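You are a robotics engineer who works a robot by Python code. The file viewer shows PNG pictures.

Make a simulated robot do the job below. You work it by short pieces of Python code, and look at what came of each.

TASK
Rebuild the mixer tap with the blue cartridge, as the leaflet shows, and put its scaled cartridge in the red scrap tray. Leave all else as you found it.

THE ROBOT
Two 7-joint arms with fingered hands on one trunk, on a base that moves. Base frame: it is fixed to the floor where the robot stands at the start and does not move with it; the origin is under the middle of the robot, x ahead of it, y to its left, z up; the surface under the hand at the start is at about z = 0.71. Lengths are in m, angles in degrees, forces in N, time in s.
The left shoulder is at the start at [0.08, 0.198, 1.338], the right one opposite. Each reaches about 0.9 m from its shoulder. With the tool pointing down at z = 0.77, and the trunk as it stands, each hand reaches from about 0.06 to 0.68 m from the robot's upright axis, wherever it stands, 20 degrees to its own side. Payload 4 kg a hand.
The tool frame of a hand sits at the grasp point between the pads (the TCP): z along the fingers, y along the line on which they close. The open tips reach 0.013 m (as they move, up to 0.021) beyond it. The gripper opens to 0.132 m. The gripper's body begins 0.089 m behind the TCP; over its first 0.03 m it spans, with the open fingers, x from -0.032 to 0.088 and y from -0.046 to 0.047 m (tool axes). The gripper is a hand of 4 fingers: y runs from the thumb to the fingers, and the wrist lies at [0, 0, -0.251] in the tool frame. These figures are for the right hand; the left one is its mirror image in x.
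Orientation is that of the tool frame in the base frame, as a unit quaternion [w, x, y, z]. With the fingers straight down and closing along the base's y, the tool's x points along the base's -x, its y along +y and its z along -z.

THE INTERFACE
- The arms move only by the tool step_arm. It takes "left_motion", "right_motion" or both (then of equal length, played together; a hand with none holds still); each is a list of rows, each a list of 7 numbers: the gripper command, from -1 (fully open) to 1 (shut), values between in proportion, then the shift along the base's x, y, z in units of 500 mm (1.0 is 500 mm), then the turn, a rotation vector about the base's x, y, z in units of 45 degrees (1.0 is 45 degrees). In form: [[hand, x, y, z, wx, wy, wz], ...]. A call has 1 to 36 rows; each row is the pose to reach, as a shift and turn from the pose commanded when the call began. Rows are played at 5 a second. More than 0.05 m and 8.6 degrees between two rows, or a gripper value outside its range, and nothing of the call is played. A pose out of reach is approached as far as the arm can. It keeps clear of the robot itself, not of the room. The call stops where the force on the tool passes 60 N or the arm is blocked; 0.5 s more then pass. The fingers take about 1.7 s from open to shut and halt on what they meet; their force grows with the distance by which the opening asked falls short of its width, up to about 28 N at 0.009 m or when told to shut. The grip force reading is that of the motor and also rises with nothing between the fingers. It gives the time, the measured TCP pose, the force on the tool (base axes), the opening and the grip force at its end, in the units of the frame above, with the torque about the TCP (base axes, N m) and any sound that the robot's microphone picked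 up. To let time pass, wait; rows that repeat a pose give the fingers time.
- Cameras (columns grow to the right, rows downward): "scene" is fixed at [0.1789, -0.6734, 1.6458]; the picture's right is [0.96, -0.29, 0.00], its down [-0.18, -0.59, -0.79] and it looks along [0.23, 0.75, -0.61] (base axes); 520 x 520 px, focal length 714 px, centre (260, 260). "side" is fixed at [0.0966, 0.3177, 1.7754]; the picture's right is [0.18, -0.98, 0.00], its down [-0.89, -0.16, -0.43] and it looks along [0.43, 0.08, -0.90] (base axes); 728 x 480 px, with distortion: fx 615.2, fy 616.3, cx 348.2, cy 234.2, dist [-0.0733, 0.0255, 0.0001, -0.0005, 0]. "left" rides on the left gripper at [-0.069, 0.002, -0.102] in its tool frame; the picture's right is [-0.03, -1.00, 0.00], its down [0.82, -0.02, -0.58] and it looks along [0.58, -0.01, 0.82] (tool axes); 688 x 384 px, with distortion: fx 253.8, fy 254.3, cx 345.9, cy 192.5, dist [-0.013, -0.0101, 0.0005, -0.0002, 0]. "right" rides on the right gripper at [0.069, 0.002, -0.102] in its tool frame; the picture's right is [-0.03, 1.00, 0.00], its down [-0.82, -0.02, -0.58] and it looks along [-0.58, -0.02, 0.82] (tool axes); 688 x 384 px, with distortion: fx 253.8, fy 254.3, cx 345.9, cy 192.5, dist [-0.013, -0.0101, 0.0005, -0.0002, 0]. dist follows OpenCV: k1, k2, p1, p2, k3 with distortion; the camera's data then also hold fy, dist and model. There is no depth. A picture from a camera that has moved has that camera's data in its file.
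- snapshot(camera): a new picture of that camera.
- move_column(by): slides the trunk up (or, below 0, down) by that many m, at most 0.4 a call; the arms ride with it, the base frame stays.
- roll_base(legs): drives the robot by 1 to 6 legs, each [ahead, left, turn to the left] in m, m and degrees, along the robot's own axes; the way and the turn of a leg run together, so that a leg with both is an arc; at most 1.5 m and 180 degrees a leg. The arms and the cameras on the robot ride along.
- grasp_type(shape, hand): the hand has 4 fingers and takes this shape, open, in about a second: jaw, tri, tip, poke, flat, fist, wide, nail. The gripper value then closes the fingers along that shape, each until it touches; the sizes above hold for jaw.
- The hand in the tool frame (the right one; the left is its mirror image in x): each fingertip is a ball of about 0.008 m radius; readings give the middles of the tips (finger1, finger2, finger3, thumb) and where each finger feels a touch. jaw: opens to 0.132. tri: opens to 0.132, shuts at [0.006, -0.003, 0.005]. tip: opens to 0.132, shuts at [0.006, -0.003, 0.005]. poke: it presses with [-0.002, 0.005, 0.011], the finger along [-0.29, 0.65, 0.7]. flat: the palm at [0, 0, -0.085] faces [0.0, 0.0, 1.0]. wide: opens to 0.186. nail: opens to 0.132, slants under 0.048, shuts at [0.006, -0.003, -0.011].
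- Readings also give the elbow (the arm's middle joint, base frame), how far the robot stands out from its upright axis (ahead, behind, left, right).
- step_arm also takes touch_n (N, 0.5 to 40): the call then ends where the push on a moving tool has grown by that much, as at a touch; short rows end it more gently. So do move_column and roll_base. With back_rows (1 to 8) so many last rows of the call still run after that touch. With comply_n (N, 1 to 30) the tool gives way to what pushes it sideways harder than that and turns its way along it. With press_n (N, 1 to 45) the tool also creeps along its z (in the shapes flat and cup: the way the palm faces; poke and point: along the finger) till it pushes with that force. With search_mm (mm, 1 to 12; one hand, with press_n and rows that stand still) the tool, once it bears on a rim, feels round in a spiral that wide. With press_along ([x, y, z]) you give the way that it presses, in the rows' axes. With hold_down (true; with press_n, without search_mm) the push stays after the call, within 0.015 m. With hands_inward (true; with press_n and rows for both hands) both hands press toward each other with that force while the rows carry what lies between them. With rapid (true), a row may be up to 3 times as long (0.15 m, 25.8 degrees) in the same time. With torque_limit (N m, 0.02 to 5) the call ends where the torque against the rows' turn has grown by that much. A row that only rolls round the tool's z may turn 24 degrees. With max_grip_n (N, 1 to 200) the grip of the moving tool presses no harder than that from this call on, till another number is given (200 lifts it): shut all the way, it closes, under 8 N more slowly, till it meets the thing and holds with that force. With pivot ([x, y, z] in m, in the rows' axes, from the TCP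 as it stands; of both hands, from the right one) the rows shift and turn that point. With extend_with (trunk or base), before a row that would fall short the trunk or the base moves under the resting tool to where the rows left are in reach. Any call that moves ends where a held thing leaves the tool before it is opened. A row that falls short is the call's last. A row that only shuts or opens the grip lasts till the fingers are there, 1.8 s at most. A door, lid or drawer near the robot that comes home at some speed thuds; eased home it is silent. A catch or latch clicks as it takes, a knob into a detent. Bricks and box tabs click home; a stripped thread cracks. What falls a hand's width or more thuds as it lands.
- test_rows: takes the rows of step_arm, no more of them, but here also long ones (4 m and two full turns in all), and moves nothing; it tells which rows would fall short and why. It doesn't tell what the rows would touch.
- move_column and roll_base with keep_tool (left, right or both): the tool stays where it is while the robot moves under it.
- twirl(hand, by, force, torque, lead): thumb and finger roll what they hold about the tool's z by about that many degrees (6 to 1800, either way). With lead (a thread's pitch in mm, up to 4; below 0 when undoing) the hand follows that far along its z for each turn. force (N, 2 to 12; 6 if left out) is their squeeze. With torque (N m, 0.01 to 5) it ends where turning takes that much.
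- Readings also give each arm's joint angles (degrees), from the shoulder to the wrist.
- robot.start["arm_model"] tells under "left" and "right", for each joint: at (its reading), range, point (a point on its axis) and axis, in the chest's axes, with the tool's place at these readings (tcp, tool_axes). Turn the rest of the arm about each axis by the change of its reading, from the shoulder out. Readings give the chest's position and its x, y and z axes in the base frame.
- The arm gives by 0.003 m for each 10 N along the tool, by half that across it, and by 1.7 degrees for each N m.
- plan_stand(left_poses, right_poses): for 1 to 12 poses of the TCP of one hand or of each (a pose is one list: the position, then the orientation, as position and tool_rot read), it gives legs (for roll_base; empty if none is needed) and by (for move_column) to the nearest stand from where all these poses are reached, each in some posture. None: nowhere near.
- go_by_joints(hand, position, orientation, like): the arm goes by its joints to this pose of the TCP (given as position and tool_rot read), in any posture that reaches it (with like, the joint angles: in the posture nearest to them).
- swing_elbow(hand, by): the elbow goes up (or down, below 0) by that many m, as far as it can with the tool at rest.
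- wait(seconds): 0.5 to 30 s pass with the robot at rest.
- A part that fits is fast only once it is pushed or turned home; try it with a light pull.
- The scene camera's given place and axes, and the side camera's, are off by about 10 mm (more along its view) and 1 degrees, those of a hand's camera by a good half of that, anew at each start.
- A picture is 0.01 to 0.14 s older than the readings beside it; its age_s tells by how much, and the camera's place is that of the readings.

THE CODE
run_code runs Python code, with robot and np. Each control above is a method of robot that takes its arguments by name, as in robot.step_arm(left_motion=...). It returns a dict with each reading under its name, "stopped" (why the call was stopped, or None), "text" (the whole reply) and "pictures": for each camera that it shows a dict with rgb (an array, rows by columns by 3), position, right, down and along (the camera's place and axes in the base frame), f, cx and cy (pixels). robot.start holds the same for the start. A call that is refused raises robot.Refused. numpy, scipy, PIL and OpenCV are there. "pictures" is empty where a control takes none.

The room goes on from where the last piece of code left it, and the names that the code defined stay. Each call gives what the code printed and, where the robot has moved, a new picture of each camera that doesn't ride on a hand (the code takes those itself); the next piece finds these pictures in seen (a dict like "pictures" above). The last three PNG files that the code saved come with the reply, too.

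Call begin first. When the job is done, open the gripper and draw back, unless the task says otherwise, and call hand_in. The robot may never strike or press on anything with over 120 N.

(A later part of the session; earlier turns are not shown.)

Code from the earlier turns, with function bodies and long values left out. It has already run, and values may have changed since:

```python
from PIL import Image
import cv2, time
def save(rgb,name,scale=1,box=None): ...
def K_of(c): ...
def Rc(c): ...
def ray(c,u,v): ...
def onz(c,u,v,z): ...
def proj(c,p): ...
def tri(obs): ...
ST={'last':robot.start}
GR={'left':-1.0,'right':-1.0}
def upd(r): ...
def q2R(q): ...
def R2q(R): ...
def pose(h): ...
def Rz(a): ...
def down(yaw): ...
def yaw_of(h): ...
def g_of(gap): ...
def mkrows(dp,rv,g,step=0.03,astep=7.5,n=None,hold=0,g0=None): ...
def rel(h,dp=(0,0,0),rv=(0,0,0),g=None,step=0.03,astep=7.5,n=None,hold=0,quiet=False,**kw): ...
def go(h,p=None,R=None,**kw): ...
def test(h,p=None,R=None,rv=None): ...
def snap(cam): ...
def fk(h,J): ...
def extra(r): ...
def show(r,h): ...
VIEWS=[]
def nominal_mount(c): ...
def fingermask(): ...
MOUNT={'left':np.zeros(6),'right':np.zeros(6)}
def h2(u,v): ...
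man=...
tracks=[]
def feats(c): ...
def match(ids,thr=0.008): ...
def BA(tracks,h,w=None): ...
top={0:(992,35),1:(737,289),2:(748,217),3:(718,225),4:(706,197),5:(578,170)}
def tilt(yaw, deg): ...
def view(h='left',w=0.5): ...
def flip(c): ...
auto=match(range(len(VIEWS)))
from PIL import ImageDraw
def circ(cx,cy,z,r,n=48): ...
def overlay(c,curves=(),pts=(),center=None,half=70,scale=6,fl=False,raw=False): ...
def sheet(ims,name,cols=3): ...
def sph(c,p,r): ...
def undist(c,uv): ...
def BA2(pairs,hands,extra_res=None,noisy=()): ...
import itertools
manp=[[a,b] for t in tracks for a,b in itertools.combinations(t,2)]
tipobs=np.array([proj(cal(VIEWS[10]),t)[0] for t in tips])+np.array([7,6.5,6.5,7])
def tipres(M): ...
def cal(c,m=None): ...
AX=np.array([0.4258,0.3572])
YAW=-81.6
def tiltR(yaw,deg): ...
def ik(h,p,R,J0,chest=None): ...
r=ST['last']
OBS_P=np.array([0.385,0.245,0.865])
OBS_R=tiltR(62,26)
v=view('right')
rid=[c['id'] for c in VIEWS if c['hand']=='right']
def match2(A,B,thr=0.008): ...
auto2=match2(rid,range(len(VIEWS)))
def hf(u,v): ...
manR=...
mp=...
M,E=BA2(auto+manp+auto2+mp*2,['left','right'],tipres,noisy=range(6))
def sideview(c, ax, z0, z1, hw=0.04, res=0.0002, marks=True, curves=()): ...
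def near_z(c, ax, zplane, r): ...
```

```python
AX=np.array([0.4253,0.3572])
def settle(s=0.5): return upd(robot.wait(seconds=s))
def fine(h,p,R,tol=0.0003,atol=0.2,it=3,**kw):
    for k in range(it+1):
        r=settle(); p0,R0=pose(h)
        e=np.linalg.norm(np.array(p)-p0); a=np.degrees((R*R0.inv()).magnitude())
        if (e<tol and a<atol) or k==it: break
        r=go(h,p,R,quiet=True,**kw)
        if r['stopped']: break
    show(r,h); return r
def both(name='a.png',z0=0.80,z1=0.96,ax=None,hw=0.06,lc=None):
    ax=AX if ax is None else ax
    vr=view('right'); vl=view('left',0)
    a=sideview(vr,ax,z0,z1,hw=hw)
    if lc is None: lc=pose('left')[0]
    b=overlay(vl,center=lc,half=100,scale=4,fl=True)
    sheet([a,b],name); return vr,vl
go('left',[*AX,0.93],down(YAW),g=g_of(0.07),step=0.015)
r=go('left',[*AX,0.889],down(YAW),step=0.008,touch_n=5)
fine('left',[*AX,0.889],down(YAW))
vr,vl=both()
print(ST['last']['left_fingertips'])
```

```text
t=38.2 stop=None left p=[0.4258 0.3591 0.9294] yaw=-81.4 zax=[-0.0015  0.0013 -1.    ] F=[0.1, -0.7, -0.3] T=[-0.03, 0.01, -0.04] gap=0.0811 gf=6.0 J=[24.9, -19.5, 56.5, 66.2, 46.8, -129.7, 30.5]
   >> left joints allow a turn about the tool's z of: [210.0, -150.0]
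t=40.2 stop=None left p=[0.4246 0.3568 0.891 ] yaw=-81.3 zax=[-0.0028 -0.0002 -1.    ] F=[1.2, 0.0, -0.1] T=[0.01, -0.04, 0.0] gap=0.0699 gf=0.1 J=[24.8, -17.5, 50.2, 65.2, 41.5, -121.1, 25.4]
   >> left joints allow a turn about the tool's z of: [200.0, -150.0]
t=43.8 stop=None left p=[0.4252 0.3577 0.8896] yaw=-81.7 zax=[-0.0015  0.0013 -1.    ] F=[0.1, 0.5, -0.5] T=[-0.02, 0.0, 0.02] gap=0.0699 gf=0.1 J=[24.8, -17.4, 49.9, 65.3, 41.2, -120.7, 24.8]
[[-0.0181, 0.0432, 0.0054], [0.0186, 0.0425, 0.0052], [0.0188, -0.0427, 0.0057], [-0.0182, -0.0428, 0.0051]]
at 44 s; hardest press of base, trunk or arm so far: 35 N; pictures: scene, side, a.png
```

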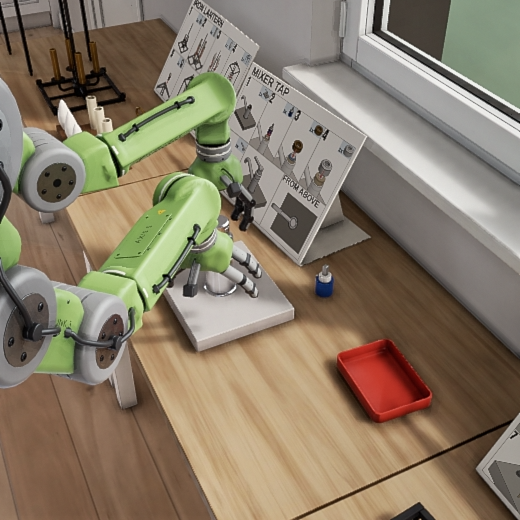

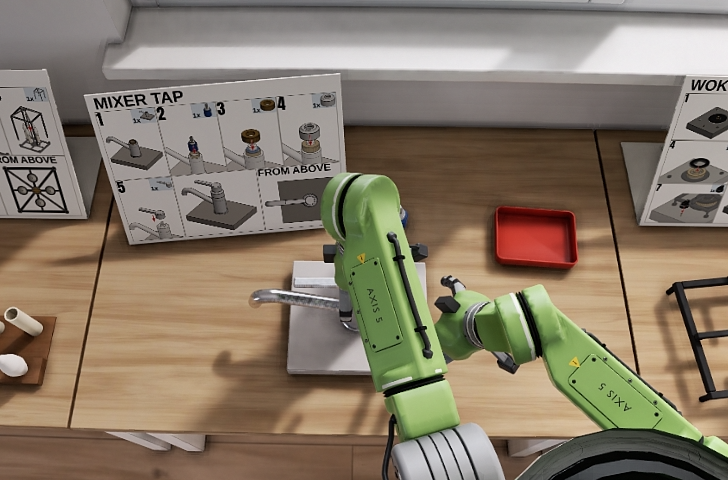

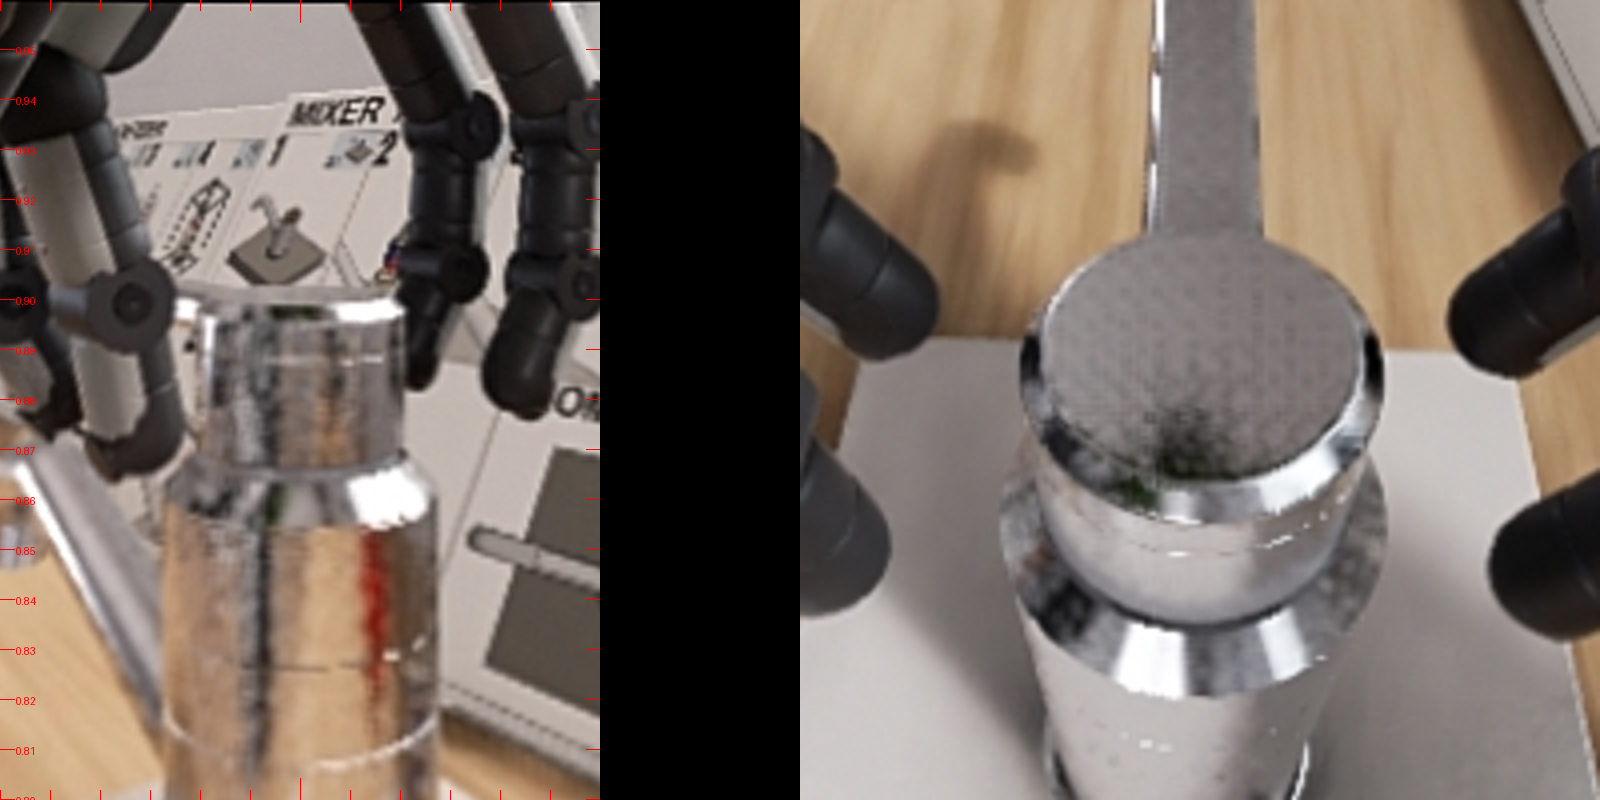

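```python
def grip(h,g,n=1,**kw):
    GR[h]=g
    r=upd(robot.step_arm(**{h+'_motion':[[g,0,0,0,0,0,0]]*n},**kw)); show(r,h); print('   tips',r[h+'_fingertips']); return r
r=grip('left',g_of(0.040))
r=grip('left',1.0,3,max_grip_n=10)
r=settle(); print(r['text'])
vr,vl=both()
```

```text
t=45.9 stop=None left p=[0.4255 0.3579 0.8898] yaw=-81.4 zax=[ 0.0043 -0.0011 -1.    ] F=[0.3, -0.9, -0.5] T=[-0.03, 0.03, -0.01] gap=0.0412 gf=0.1 J=[25.0, -17.5, 49.9, 65.3, 41.3, -120.5, 24.9]
   >> left joints allow a turn about the tool's z of: [200.0, -150.0]
   tips [[-0.0182, 0.0279, 0.0049], [0.0182, 0.0284, 0.0048], [0.0178, -0.0277, 0.005], [-0.0177, -0.0286, 0.0046]]
t=47.6 stop=None left p=[0.4256 0.3577 0.8893] yaw=-81.4 zax=[ 0.0015 -0.0013 -1.    ] F=[-0.3, 0.3, 0.9] T=[-0.01, -0.01, -0.04] gap=0.0228 gf=7.5 J=[25.0, -17.4, 49.9, 65.3, 41.3, -120.5, 24.8]
   >> left_touch: [[-0.0145, 0.0147, 0.0049], [0.0144, 0.0141, 0.0053], [0.0141, -0.0136, 0.0048], [-0.0147, -0.0161, 0.0053]]
   >> left joints allow a turn about the tool's z of: [200.0, -150.0]
   tips [[-0.0177, 0.0188, 0.0048], [0.0184, 0.0179, 0.0045], [0.0181, -0.0183, 0.0046], [-0.0187, -0.0198, 0.0049]]
t: 48.1
left_position: [0.4256, 0.3577, 0.8893]
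left_tool_rot: [0.002, 0.652, 0.758, 0.001]
left_contact_force: [0.1, -0.8, 0.3]
left_mean force: [0.23, -0.08, 0.22]
left_wrist_torque: [-0.05, -0.02, -0.02]
left_finger_gap: 0.0225
left_gripper_force: 8.2
left_shape: jaw
left_fingertips: [[-0.0177, 0.0188, 0.0048], [0.018, 0.0176, 0.0043], [0.0176, -0.0158, 0.0039], [-0.0197, -0.0178, 0.005]]
left_touch: [[-0.0142, 0.0144, 0.0052], [0.0145, 0.0142, 0.0038], [0.0133, -0.013, 0.0041], [-0.0155, -0.0147, 0.0054]]
left_joint angles: [25.0, -17.4, 49.9, 65.3, 41.3, -120.5, 24.8]
left_elbow: [0.1423, 0.2256, 1.1358]
right_position: [0.3856, 0.2444, 0.8666]
right_tool_rot: [0.192, -0.502, 0.836, 0.112]
right_contact_force: [0.0, 0.4, 0.4]
right_mean force: [0.04, -0.01, -0.43]
right_wrist_torque: [-0.01, -0.04, -0.01]
right_finger_gap: 0.1319
right_gripper_force: 0.0
right_shape: jaw
right_fingertips: [[0.0176, 0.074, 0.0057], [-0.0186, 0.0739, 0.0052], [-0.0174, -0.073, 0.0051], [0.0184, -0.0737, 0.0045]]
right_joint angles: [-54.0, 1.2, 29.6, 60.0, 161.8, 76.9, 59.5]
right_elbow: [0.1525, -0.0991, 1.1248]
trunk travel left (down, up): [-0.828, 0.012]
robot x, y, heading: [-0.0032, 0.0012, -0.0]
stands out: [0.487, 0.275, 0.415, 0.291]
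chest position: [0.0019, 0.0014, 1.418]
chest axes: [[1.0, 0.0, -0.0016], [0.0, 1.0, -0.0013], [0.0016, 0.0013, 1.0]]
hardest press of base, trunk or arm so far: 35 N
stops so far: 4
at 49 s; hardest press of base, trunk or arm so far: 35 N; pictures: scene, side, a.png
```

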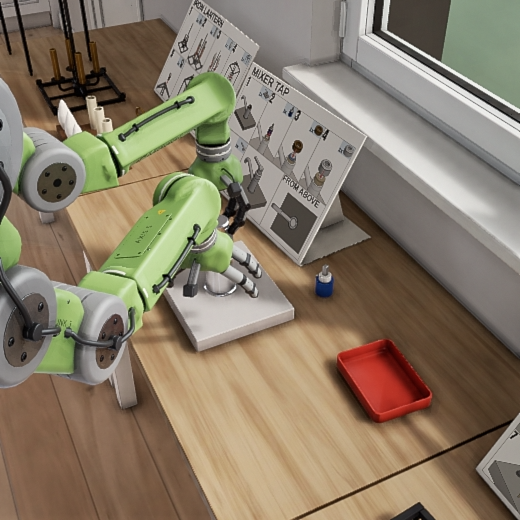

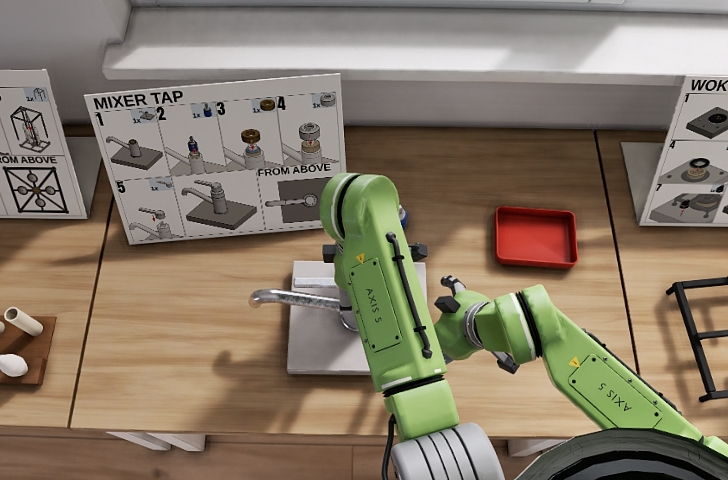

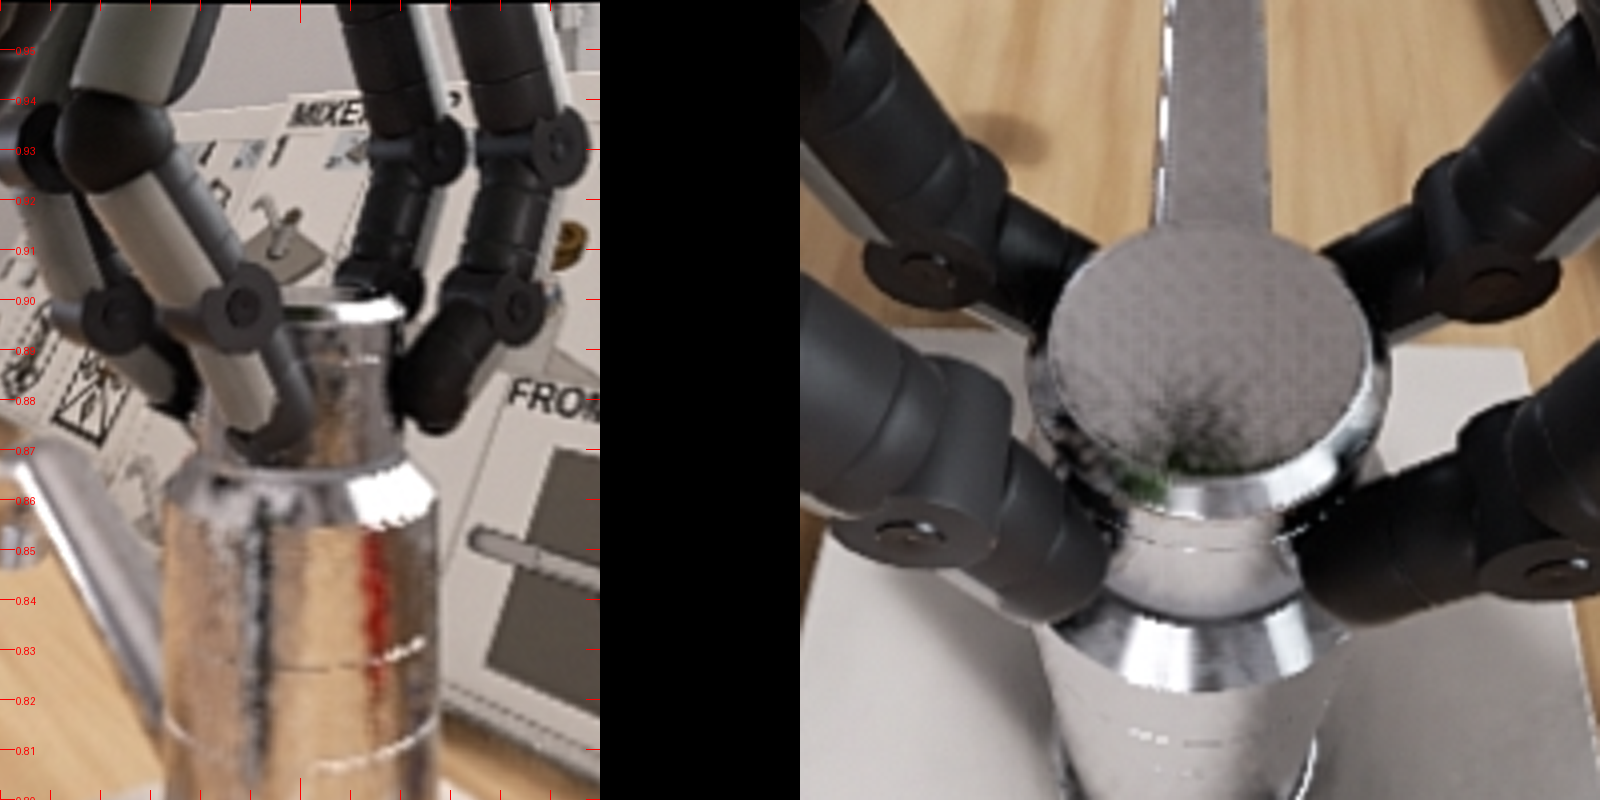

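```python
LEVER_POSE=pose('left'); REF_LEVER_L=vl
for k in range(4):
    r=rel('left',[0,0,0.002],n=2,hold=2,touch_n=15)
    if r['stopped']: break
vr,vl=both()
```

```text
t=49.7 stop=None left p=[0.4244 0.3585 0.8889] yaw=-81.4 zax=[ 0.0043 -0.0011 -1.    ] F=[0.2, -0.8, -4.8] T=[-0.03, 0.01, -0.03] gap=0.0221 gf=10.0 J=[25.0, -17.6, 50.0, 65.4, 41.4, -120.6, 24.9]
   >> left_touch: [[-0.0149, 0.0154, 0.0047], [0.0153, 0.0138, 0.0042], [0.0145, -0.0128, 0.0046], [-0.0158, -0.0138, 0.0051]]
   >> left joints allow a turn about the tool's z of: [200.0, -150.0]
t=50.6 stop=None left p=[0.4235 0.3582 0.8902] yaw=-81.4 zax=[ 0.0015 -0.0013 -1.    ] F=[0.4, -1.4, -7.3] T=[-0.05, -0.03, -0.03] gap=0.0221 gf=10.1 J=[25.0, -17.7, 50.2, 65.5, 41.4, -120.7, 24.9]
   >> left_touch: [[-0.0145, 0.0156, 0.0045], [0.0154, 0.0138, 0.0042], [0.0144, -0.0138, 0.0047], [-0.0156, -0.0143, 0.0054]]
   >> left joints allow a turn about the tool's z of: [200.0, -150.0]
t=52.0 stop=None left p=[0.4253 0.3575 0.8947] yaw=-81.4 zax=[ 0.0043 -0.0011 -1.    ] F=[-0.8, 1.0, -1.5] T=[0.0, 0.0, 0.0] gap=0.0221 gf=10.3 J=[25.1, -17.9, 50.9, 65.5, 42.0, -121.7, 25.4]
   >> left_touch: [[-0.0152, 0.015, 0.0053], [0.0155, 0.0146, 0.0039], [0.0155, -0.0131, 0.0054], [-0.0149, -0.0148, 0.0049]]
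   >> left joints allow a turn about the tool's z of: [200.0, -150.0]
   >> heard: pop
t=53.4 stop=None left p=[0.4247 0.3576 0.8966] yaw=-81.4 zax=[ 0.0043 -0.0011 -1.    ] F=[-0.5, 0.8, -1.3] T=[0.01, -0.01, 0.03] gap=0.022 gf=10.0 J=[25.0, -17.8, 51.1, 65.5, 42.2, -122.0, 25.7]
   >> left_touch: [[-0.0153, 0.0142, 0.004], [0.0147, 0.0142, 0.004], [0.0148, -0.0131, 0.0053], [-0.0148, -0.0139, 0.0056]]
   >> left joints allow a turn about the tool's z of: [200.0, -150.0]
at 54 s; hardest press of base, trunk or arm so far: 35 N; pictures: scene, side, a.png
```

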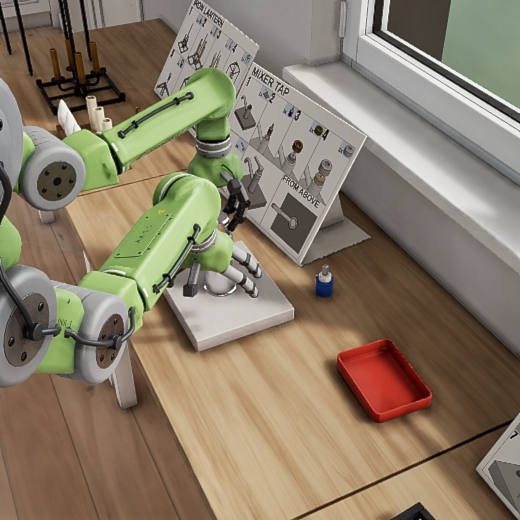

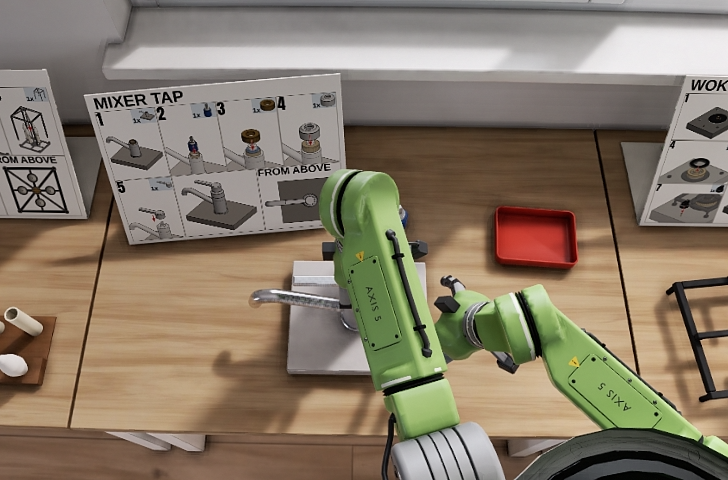

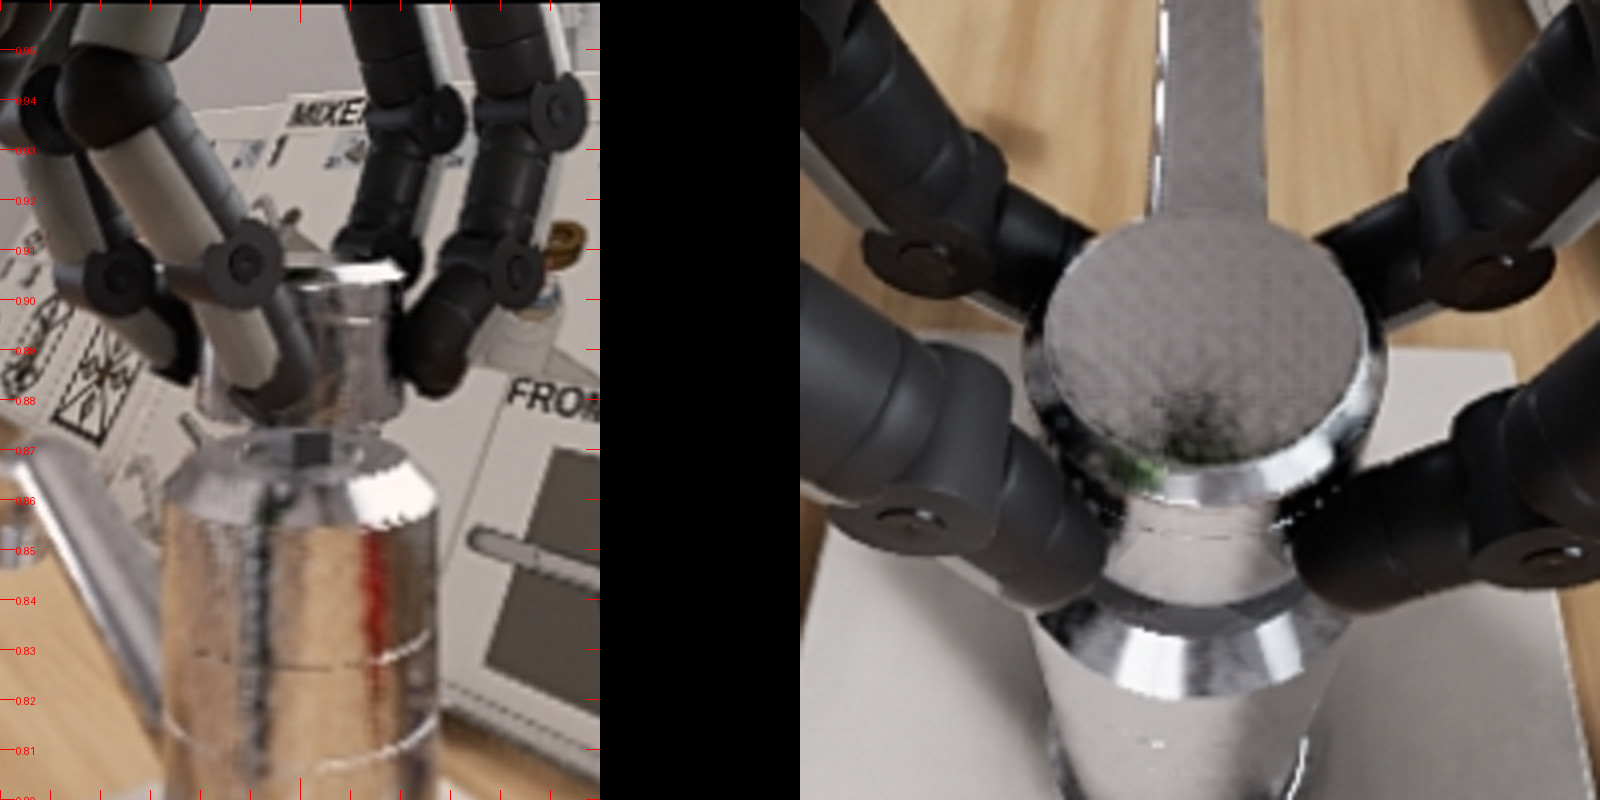

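```python
r=rel('left',[0,0,0.03],step=0.003,touch_n=8)
vr,vl=both()
print(ST['last']['left_mean force'])
LEVER_UP=(pose('left'),vr,vl)
```

```text
t=56.4 stop=None left p=[0.4247 0.3577 0.926 ] yaw=-81.4 zax=[ 0.0043 -0.0011 -1.    ] F=[-0.4, 0.7, -2.0] T=[-0.02, -0.02, -0.02] gap=0.022 gf=10.3 J=[24.9, -19.9, 56.6, 65.9, 46.0, -128.3, 29.6]
   >> left_touch: [[-0.0157, 0.0146, 0.0048], [0.0153, 0.0131, 0.0045], [0.0152, -0.0124, 0.005], [-0.0156, -0.0135, 0.0053]]
   >> left joints allow a turn about the tool's z of: [210.0, -150.0]
[-0.19, 0.12, -0.66]
at 57 s; hardest press of base, trunk or arm so far: 35 N; pictures: scene, side, a.png
```

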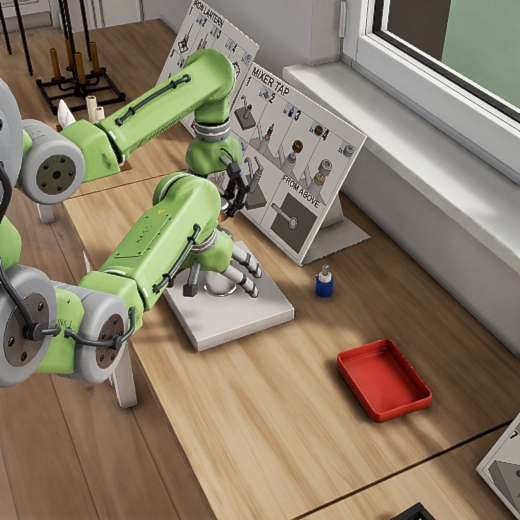

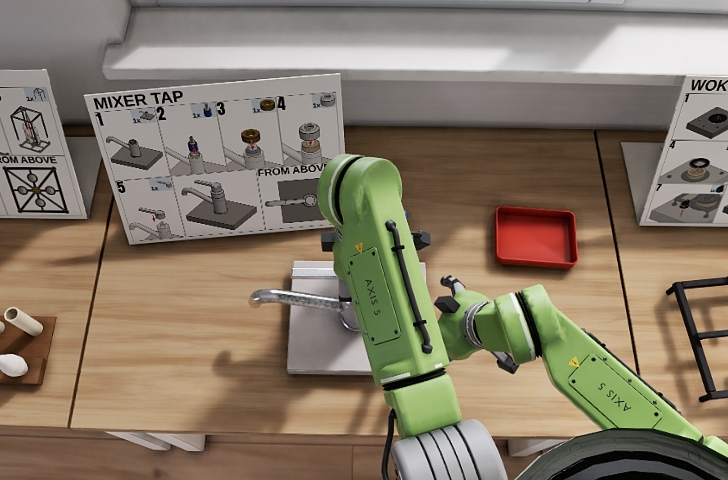

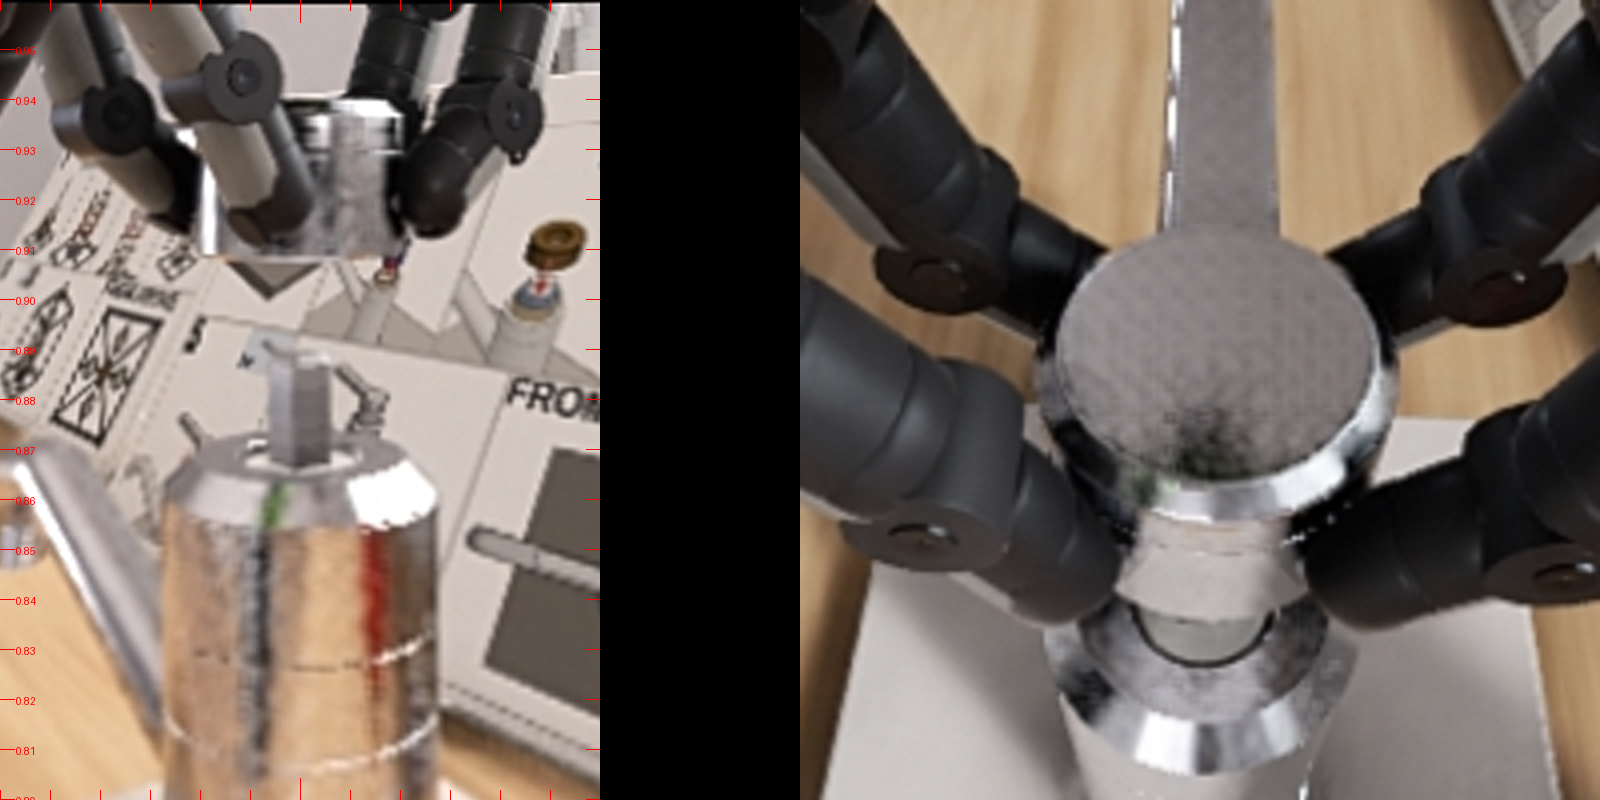

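```python
J0=np.array(ST['last']['left_joint angles'])
for cz in (1.418,1.36,1.31):
    ch=np.array([0.002,0.001,cz])
    for p,yw in [([0.29,0.57,0.735],-81.6),([0.26,0.66,0.735],-81.6),([0.36,0.66,0.735],-81.6),([0.62,0.32,0.745],-81.6),([0.425,0.357,0.93],-81.6),([0.63,0.06,0.76],-100)]:
        J,e=ik('left',np.array(p),down(yw),J0,ch); print(cz,p,np.round(J),round(e,2),fk('left',J)[0][2])
```

```text
1.418 [0.29, 0.57, 0.735] [ 61.  13.  17.  38.  23. -82. -29.] 0.0 [ 0.0976  0.2299 -0.1631]
1.418 [0.26, 0.66, 0.735] [ 69.  49. -12.  19.  17. -64. -43.] 5.48 [ 0.1243  0.314  -0.1105]
1.418 [0.36, 0.66, 0.735] [ 59.  50. -12.  19.  17. -63. -34.] 21.35 [ 0.1457  0.3073 -0.1066]
1.418 [0.62, 0.32, 0.745] [ 13.  52. -12.  19.  17. -64.  13.] 26.61 [ 0.2073  0.2256 -0.1037]
1.418 [0.425, 0.357, 0.93] [  25.  -20.   57.   65.   46. -129.   30.] 0.0 [ 0.0273  0.1726 -0.1577]
1.418 [0.63, 0.06, 0.76] [-14.  53. -12.  19.  18. -65.  22.] 27.62 [ 0.2094  0.1637 -0.1   ]
1.36 [0.29, 0.57, 0.735] [ 61.   4.  29.  48.  29. -97. -23.] 0.0 [ 0.0843  0.2061 -0.1672]
1.36 [0.26, 0.66, 0.735] [ 69.  27.  13.  33.  26. -88. -35.] 0.0 [ 0.1066  0.2682 -0.1488]
1.36 [0.36, 0.66, 0.735] [ 59.  55. -12.  19.  20. -72. -31.] 4.86 [ 0.1499  0.3143 -0.0957]
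1.36 [0.62, 0.32, 0.745] [ 13.  56. -12.  19.  20. -73.  16.] 8.26 [ 0.2151  0.2274 -0.0927]
1.36 [0.425, 0.357, 0.93] [  25.  -24.   70.   63.   54. -140.   38.] 0.0 [ 0.0181  0.1684 -0.1537]
1.36 [0.63, 0.06, 0.76] [-14.  58. -12.  19.  21. -74.  25.] 9.95 [ 0.217   0.1618 -0.0886]
1.31 [0.29, 0.57, 0.735] [  61.   -1.   36.   55.   35. -109.  -17.] 0.0 [ 0.0773  0.1937 -0.1675]
1.31 [0.26, 0.66, 0.735] [  69.   19.   24.   41.   31. -101.  -29.] 0.0 [ 0.0988  0.248  -0.1582]
1.31 [0.36, 0.66, 0.735] [ 59.  38.  10.  29.  27. -92. -23.] 0.0 [ 0.1321  0.2848 -0.1321]
1.31 [0.62, 0.32, 0.745] [ 13.  43.   7.  26.  27. -90.  22.] 0.0 [ 0.1906  0.2219 -0.1223]
1.31 [0.425, 0.357, 0.93] [  25.  -27.   83.   56.   60. -148.   43.] 0.0 [ 0.0097  0.1644 -0.1493]
1.31 [0.63, 0.06, 0.76] [-14.  48.   3.  24.  27. -90.  31.] 0.0 [ 0.2009  0.1659 -0.1109]
at 57 s; hardest press of base, trunk or arm so far: 35 N; pictures: none, as the robot has not moved
```

```python
PK_LEVER=np.array([0.27,0.67])
r=rel('left',[0,0,0.016],step=0.01)
r=go('left',[0.36,0.52,0.942],step=0.02)
if not r['stopped']:
    r=go('left',[*PK_LEVER,0.942],step=0.02)
if not r['stopped']:
    r=upd(robot.move_column(by=-0.09,keep_tool='right')); show(r,'left'); show(r,'right'); print(r['chest position'])
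vl=view('left'); save(flip(vl),'a.png',2)
vr=view('right',0); save(flip(vr),'b.png',2)
```

```text
t=57.8 stop=None left p=[0.4249 0.3576 0.9426] yaw=-81.4 zax=[ 0.0043 -0.0011 -1.    ] F=[0.0, 0.2, -1.0] T=[-0.02, 0.02, -0.02] gap=0.0223 gf=9.5 J=[24.9, -21.1, 59.7, 65.9, 48.1, -131.5, 31.7]
   >> left_touch: [[-0.0158, 0.0147, 0.0036], [0.0149, 0.0143, 0.0044], [0.0155, -0.0124, 0.0048], [-0.0152, -0.0145, 0.0053]]
   >> left joints allow a turn about the tool's z of: [220.0, -150.0]
t=60.2 stop=None left p=[0.3595 0.5199 0.9409] yaw=-81.4 zax=[ 0.003  -0.0026 -1.    ] F=[0.3, 0.1, -0.9] T=[0.0, 0.0, 0.05] gap=0.0233 gf=10.3 J=[49.2, -7.8, 51.5, 60.4, 47.8, -130.9, 7.1]
   >> left_touch: [[-0.0151, 0.0154, 0.0034], [0.0145, 0.0131, 0.0038], [0.0155, -0.0129, 0.0043], [-0.0144, -0.0143, 0.0049]]
   >> left joints allow a turn about the tool's z of: [190.0, -170.0]
t=62.7 stop=None left p=[0.2706 0.6704 0.942 ] yaw=-81.4 zax=[ 0.0043 -0.0011 -1.    ] F=[0.7, -0.2, -0.6] T=[0.0, -0.01, 0.01] gap=0.0232 gf=10.0 J=[68.3, 15.1, 37.7, 46.5, 42.9, -123.0, -17.0]
   >> left_touch: [[-0.0147, 0.0145, 0.004], [0.0151, 0.0142, 0.0033], [0.0148, -0.0134, 0.0053], [-0.0143, -0.0141, 0.0053]]
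   >> left joints allow a turn about the tool's z of: [160.0, -200.0]
t=64.8 stop=None left p=[0.2696 0.6711 0.8532] yaw=-81.4 zax=[ 0.0043 -0.0011 -1.    ] F=[-0.2, 0.3, -1.7] T=[-0.04, 0.0, 0.02] gap=0.0229 gf=10.1 J=[68.3, 16.8, 33.0, 50.2, 43.5, -124.1, -16.3]
   >> left_touch: [[-0.0149, 0.0156, 0.005], [0.0153, 0.0143, 0.0043], [0.015, -0.0133, 0.0051], [-0.0149, -0.0138, 0.0045]]
t=64.8 stop=None right p=[0.3854 0.2443 0.8655] yaw=61.9 zax=[ 0.2085  0.3799 -0.9012] F=[-0.6, 0.2, 0.3] T=[-0.01, -0.03, -0.05] gap=0.1319 gf=0.1 J=[-53.8, -3.1, 40.4, 67.3, 155.0, 94.4, 53.5]
   >> left_touch: [[-0.0149, 0.0156, 0.005], [0.0153, 0.0143, 0.0043], [0.015, -0.0133, 0.0051], [-0.0149, -0.0138, 0.0045]]
[0.0014, 0.0028, 1.3308]
at 65 s; hardest press of base, trunk or arm so far: 35 N; pictures: scene, side, a.png, b.png
```

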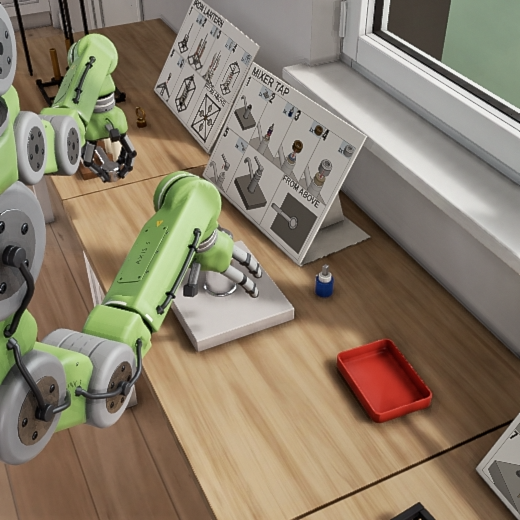

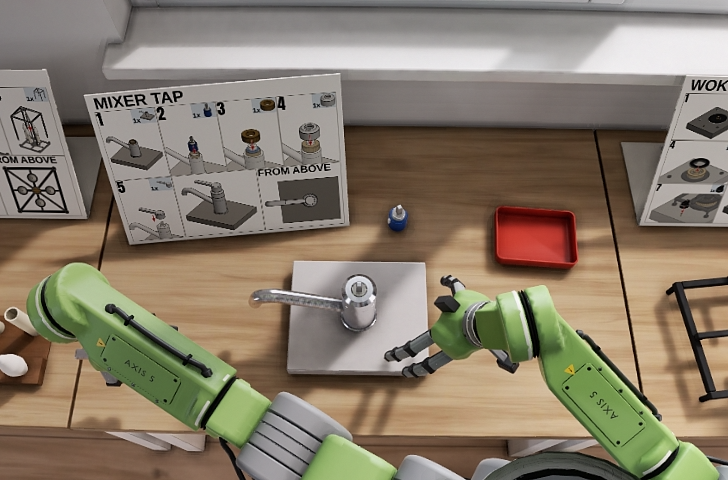

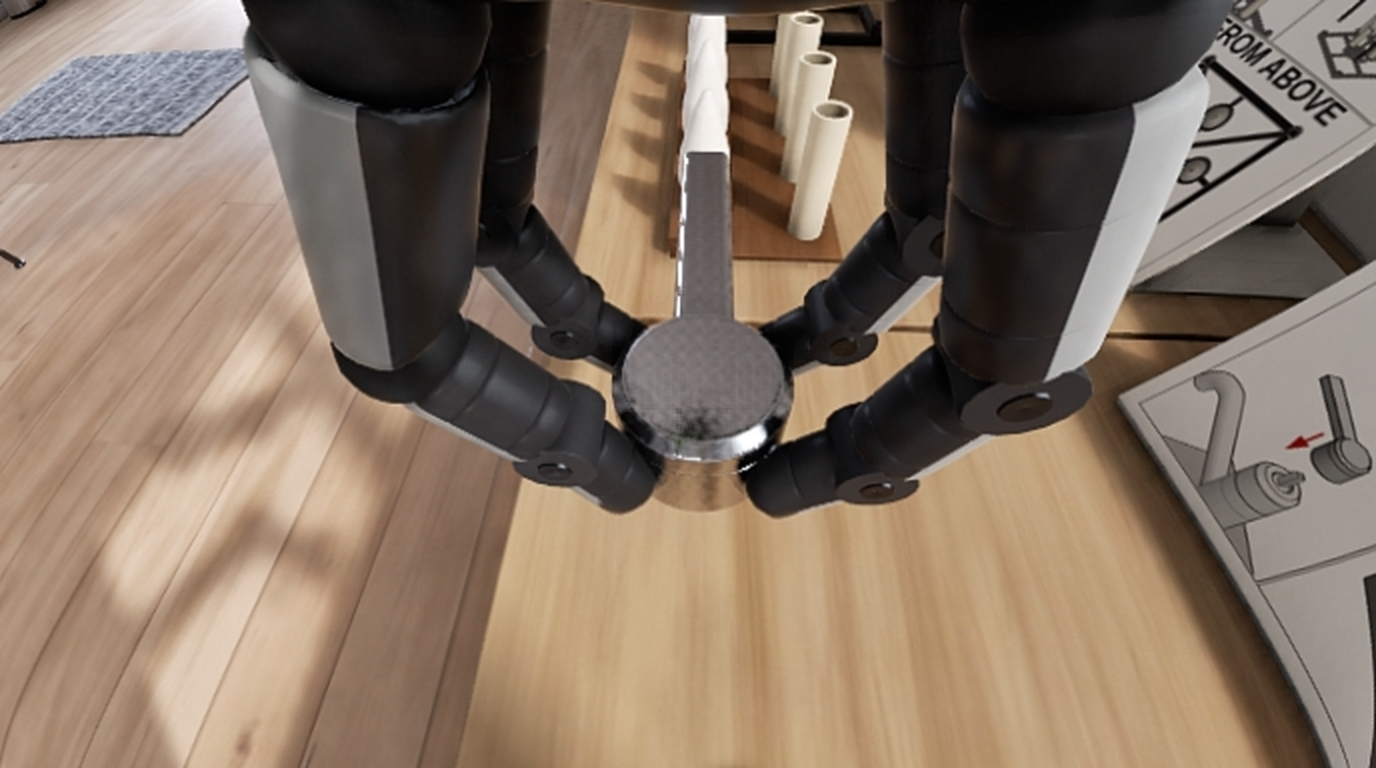

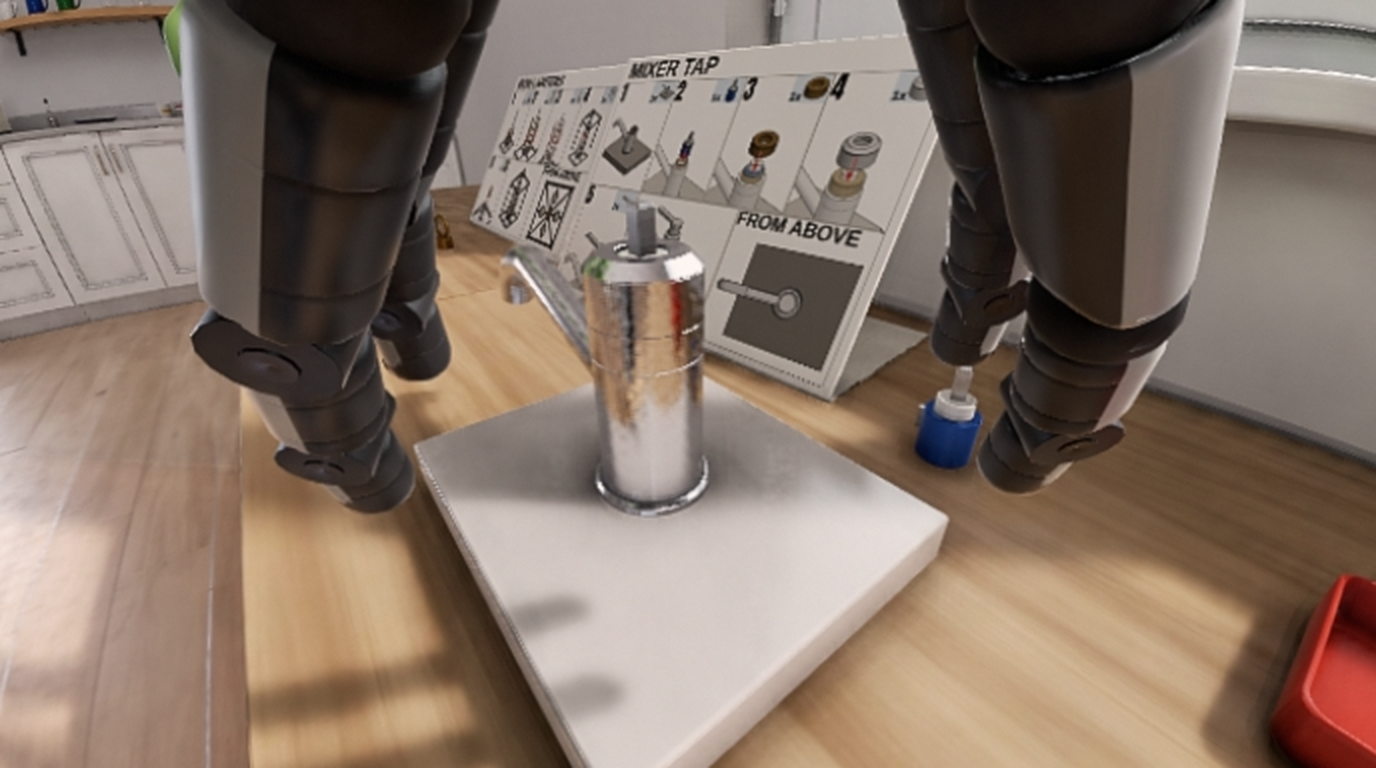

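```python
r=go('left',[*PK_LEVER,0.75],step=0.015)
r=settle(); print(r['left_mean force'])
r=rel('left',[0,0,-0.03],step=0.001,touch_n=2.5)
r=settle(); show(r,'left'); print(r['left_mean force'])
vl=view('left',0); save(flip(vl),'a.png',2)
```

```text
t=67.2 stop=None left p=[0.2714 0.6702 0.7504] yaw=-81.4 zax=[ 0.003  -0.0026 -1.    ] F=[0.4, 0.0, -0.4] T=[0.01, 0.03, 0.01] gap=0.0227 gf=10.0 J=[68.2, 24.5, 16.7, 41.9, 31.0, -99.9, -28.9]
   >> left_touch: [[-0.0144, 0.0142, 0.0044], [0.0153, 0.0134, 0.0036], [0.0141, -0.0132, 0.0047], [-0.015, -0.0145, 0.0056]]
   >> left joints allow a turn about the tool's z of: [140.0, -200.0]
[-0.05, 0.15, -1.61]
t=72.9 stop=stopped in row 24 (left hand): the force on the tool changed by as much as was asked; the commanded pose now lies on the row's line, as far along as the tool got left p=[0.2688 0.6689 0.7277] yaw=-81.4 zax=[ 0.0043 -0.0011 -1.    ] F=[0.1, -1.1, 0.8] T=[0.03, -0.01, 0.01] gap=0.0231 gf=9.9 J=[68.2, 27.8, 12.3, 38.4, 28.3, -93.6, -31.6]
   >> left_touch: [[-0.0143, 0.0146, 0.0055], [0.0148, 0.0147, 0.0042], [0.0153, -0.0124, 0.004], [-0.0155, -0.0142, 0.0036]]
   >> left joints allow a turn about the tool's z of: [140.0, -210.0]
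t=73.4 stop=None left p=[0.2688 0.669  0.7277] yaw=-81.4 zax=[ 0.0043 -0.0011 -1.    ] F=[0.5, -0.4, 0.6] T=[0.0, -0.02, -0.02] gap=0.0232 gf=10.0 J=[68.2, 27.8, 12.3, 38.4, 28.3, -93.6, -31.6]
   >> left_touch: [[-0.0155, 0.0155, 0.0052], [0.0154, 0.0143, 0.0041], [0.0146, -0.0126, 0.0043], [-0.0145, -0.014, 0.0037]]
[0.23, -0.44, 0.16]
at 73 s; hardest press of base, trunk or arm so far: 35 N; pictures: scene, side, a.png
```

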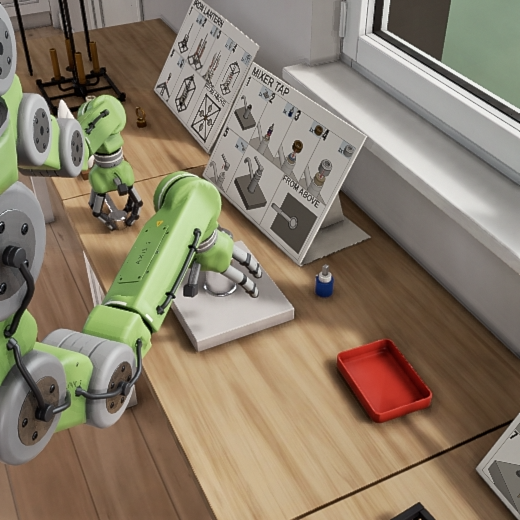

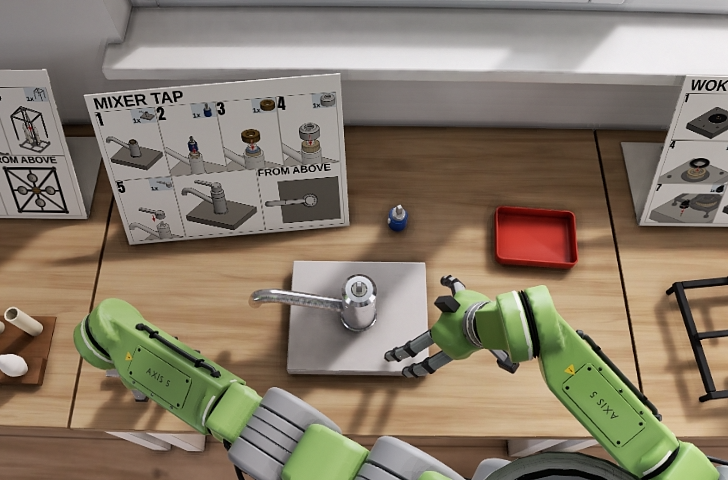

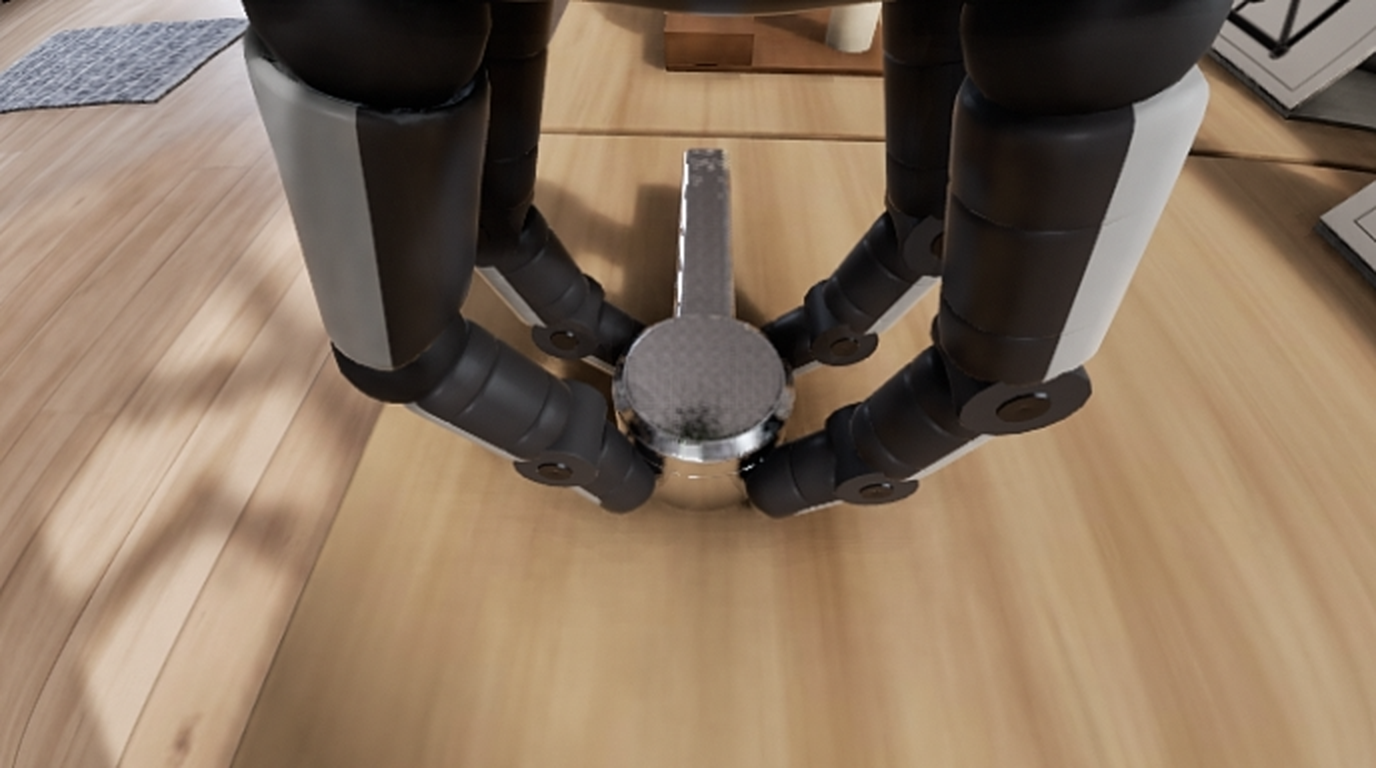

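```python
LEVER_PARK=pose('left')
r=grip('left',g_of(0.034),2)
vl=view('left'); a=overlay(vl,center=pose('left')[0],half=130,scale=3,fl=True)
r=grip('left',g_of(0.06),2)
vl=view('left'); b=overlay(vl,center=pose('left')[0],half=130,scale=3,fl=True)
LEVER_PARK_V=vl
sheet([a,b],'a.png')
```

```text
t=74.8 stop=None left p=[0.2686 0.6691 0.7276] yaw=-81.4 zax=[ 0.0043 -0.0011 -1.    ] F=[-0.2, -0.6, 0.6] T=[0.02, -0.03, 0.0] gap=0.0343 gf=0.0 J=[68.2, 27.8, 12.3, 38.3, 28.3, -93.6, -31.6]
   >> left joints allow a turn about the tool's z of: [140.0, -210.0]
   tips [[-0.018, 0.0253, 0.0048], [0.0183, 0.0238, 0.0055], [0.0171, -0.0241, 0.0055], [-0.0184, -0.0241, 0.0051]]
t=76.3 stop=None left p=[0.2686 0.669  0.7275] yaw=-81.4 zax=[ 0.0043 -0.0011 -1.    ] F=[0.0, -0.6, -0.3] T=[0.01, -0.01, 0.02] gap=0.0601 gf=0.0 J=[68.2, 27.8, 12.3, 38.3, 28.3, -93.6, -31.6]
   >> left joints allow a turn about the tool's z of: [140.0, -210.0]
   tips [[-0.017, 0.0382, 0.0048], [0.0181, 0.0374, 0.0049], [0.0188, -0.0383, 0.005], [-0.0192, -0.0382, 0.0054]]
at 77 s; hardest press of base, trunk or arm so far: 35 N; pictures: scene, side, a.png
```

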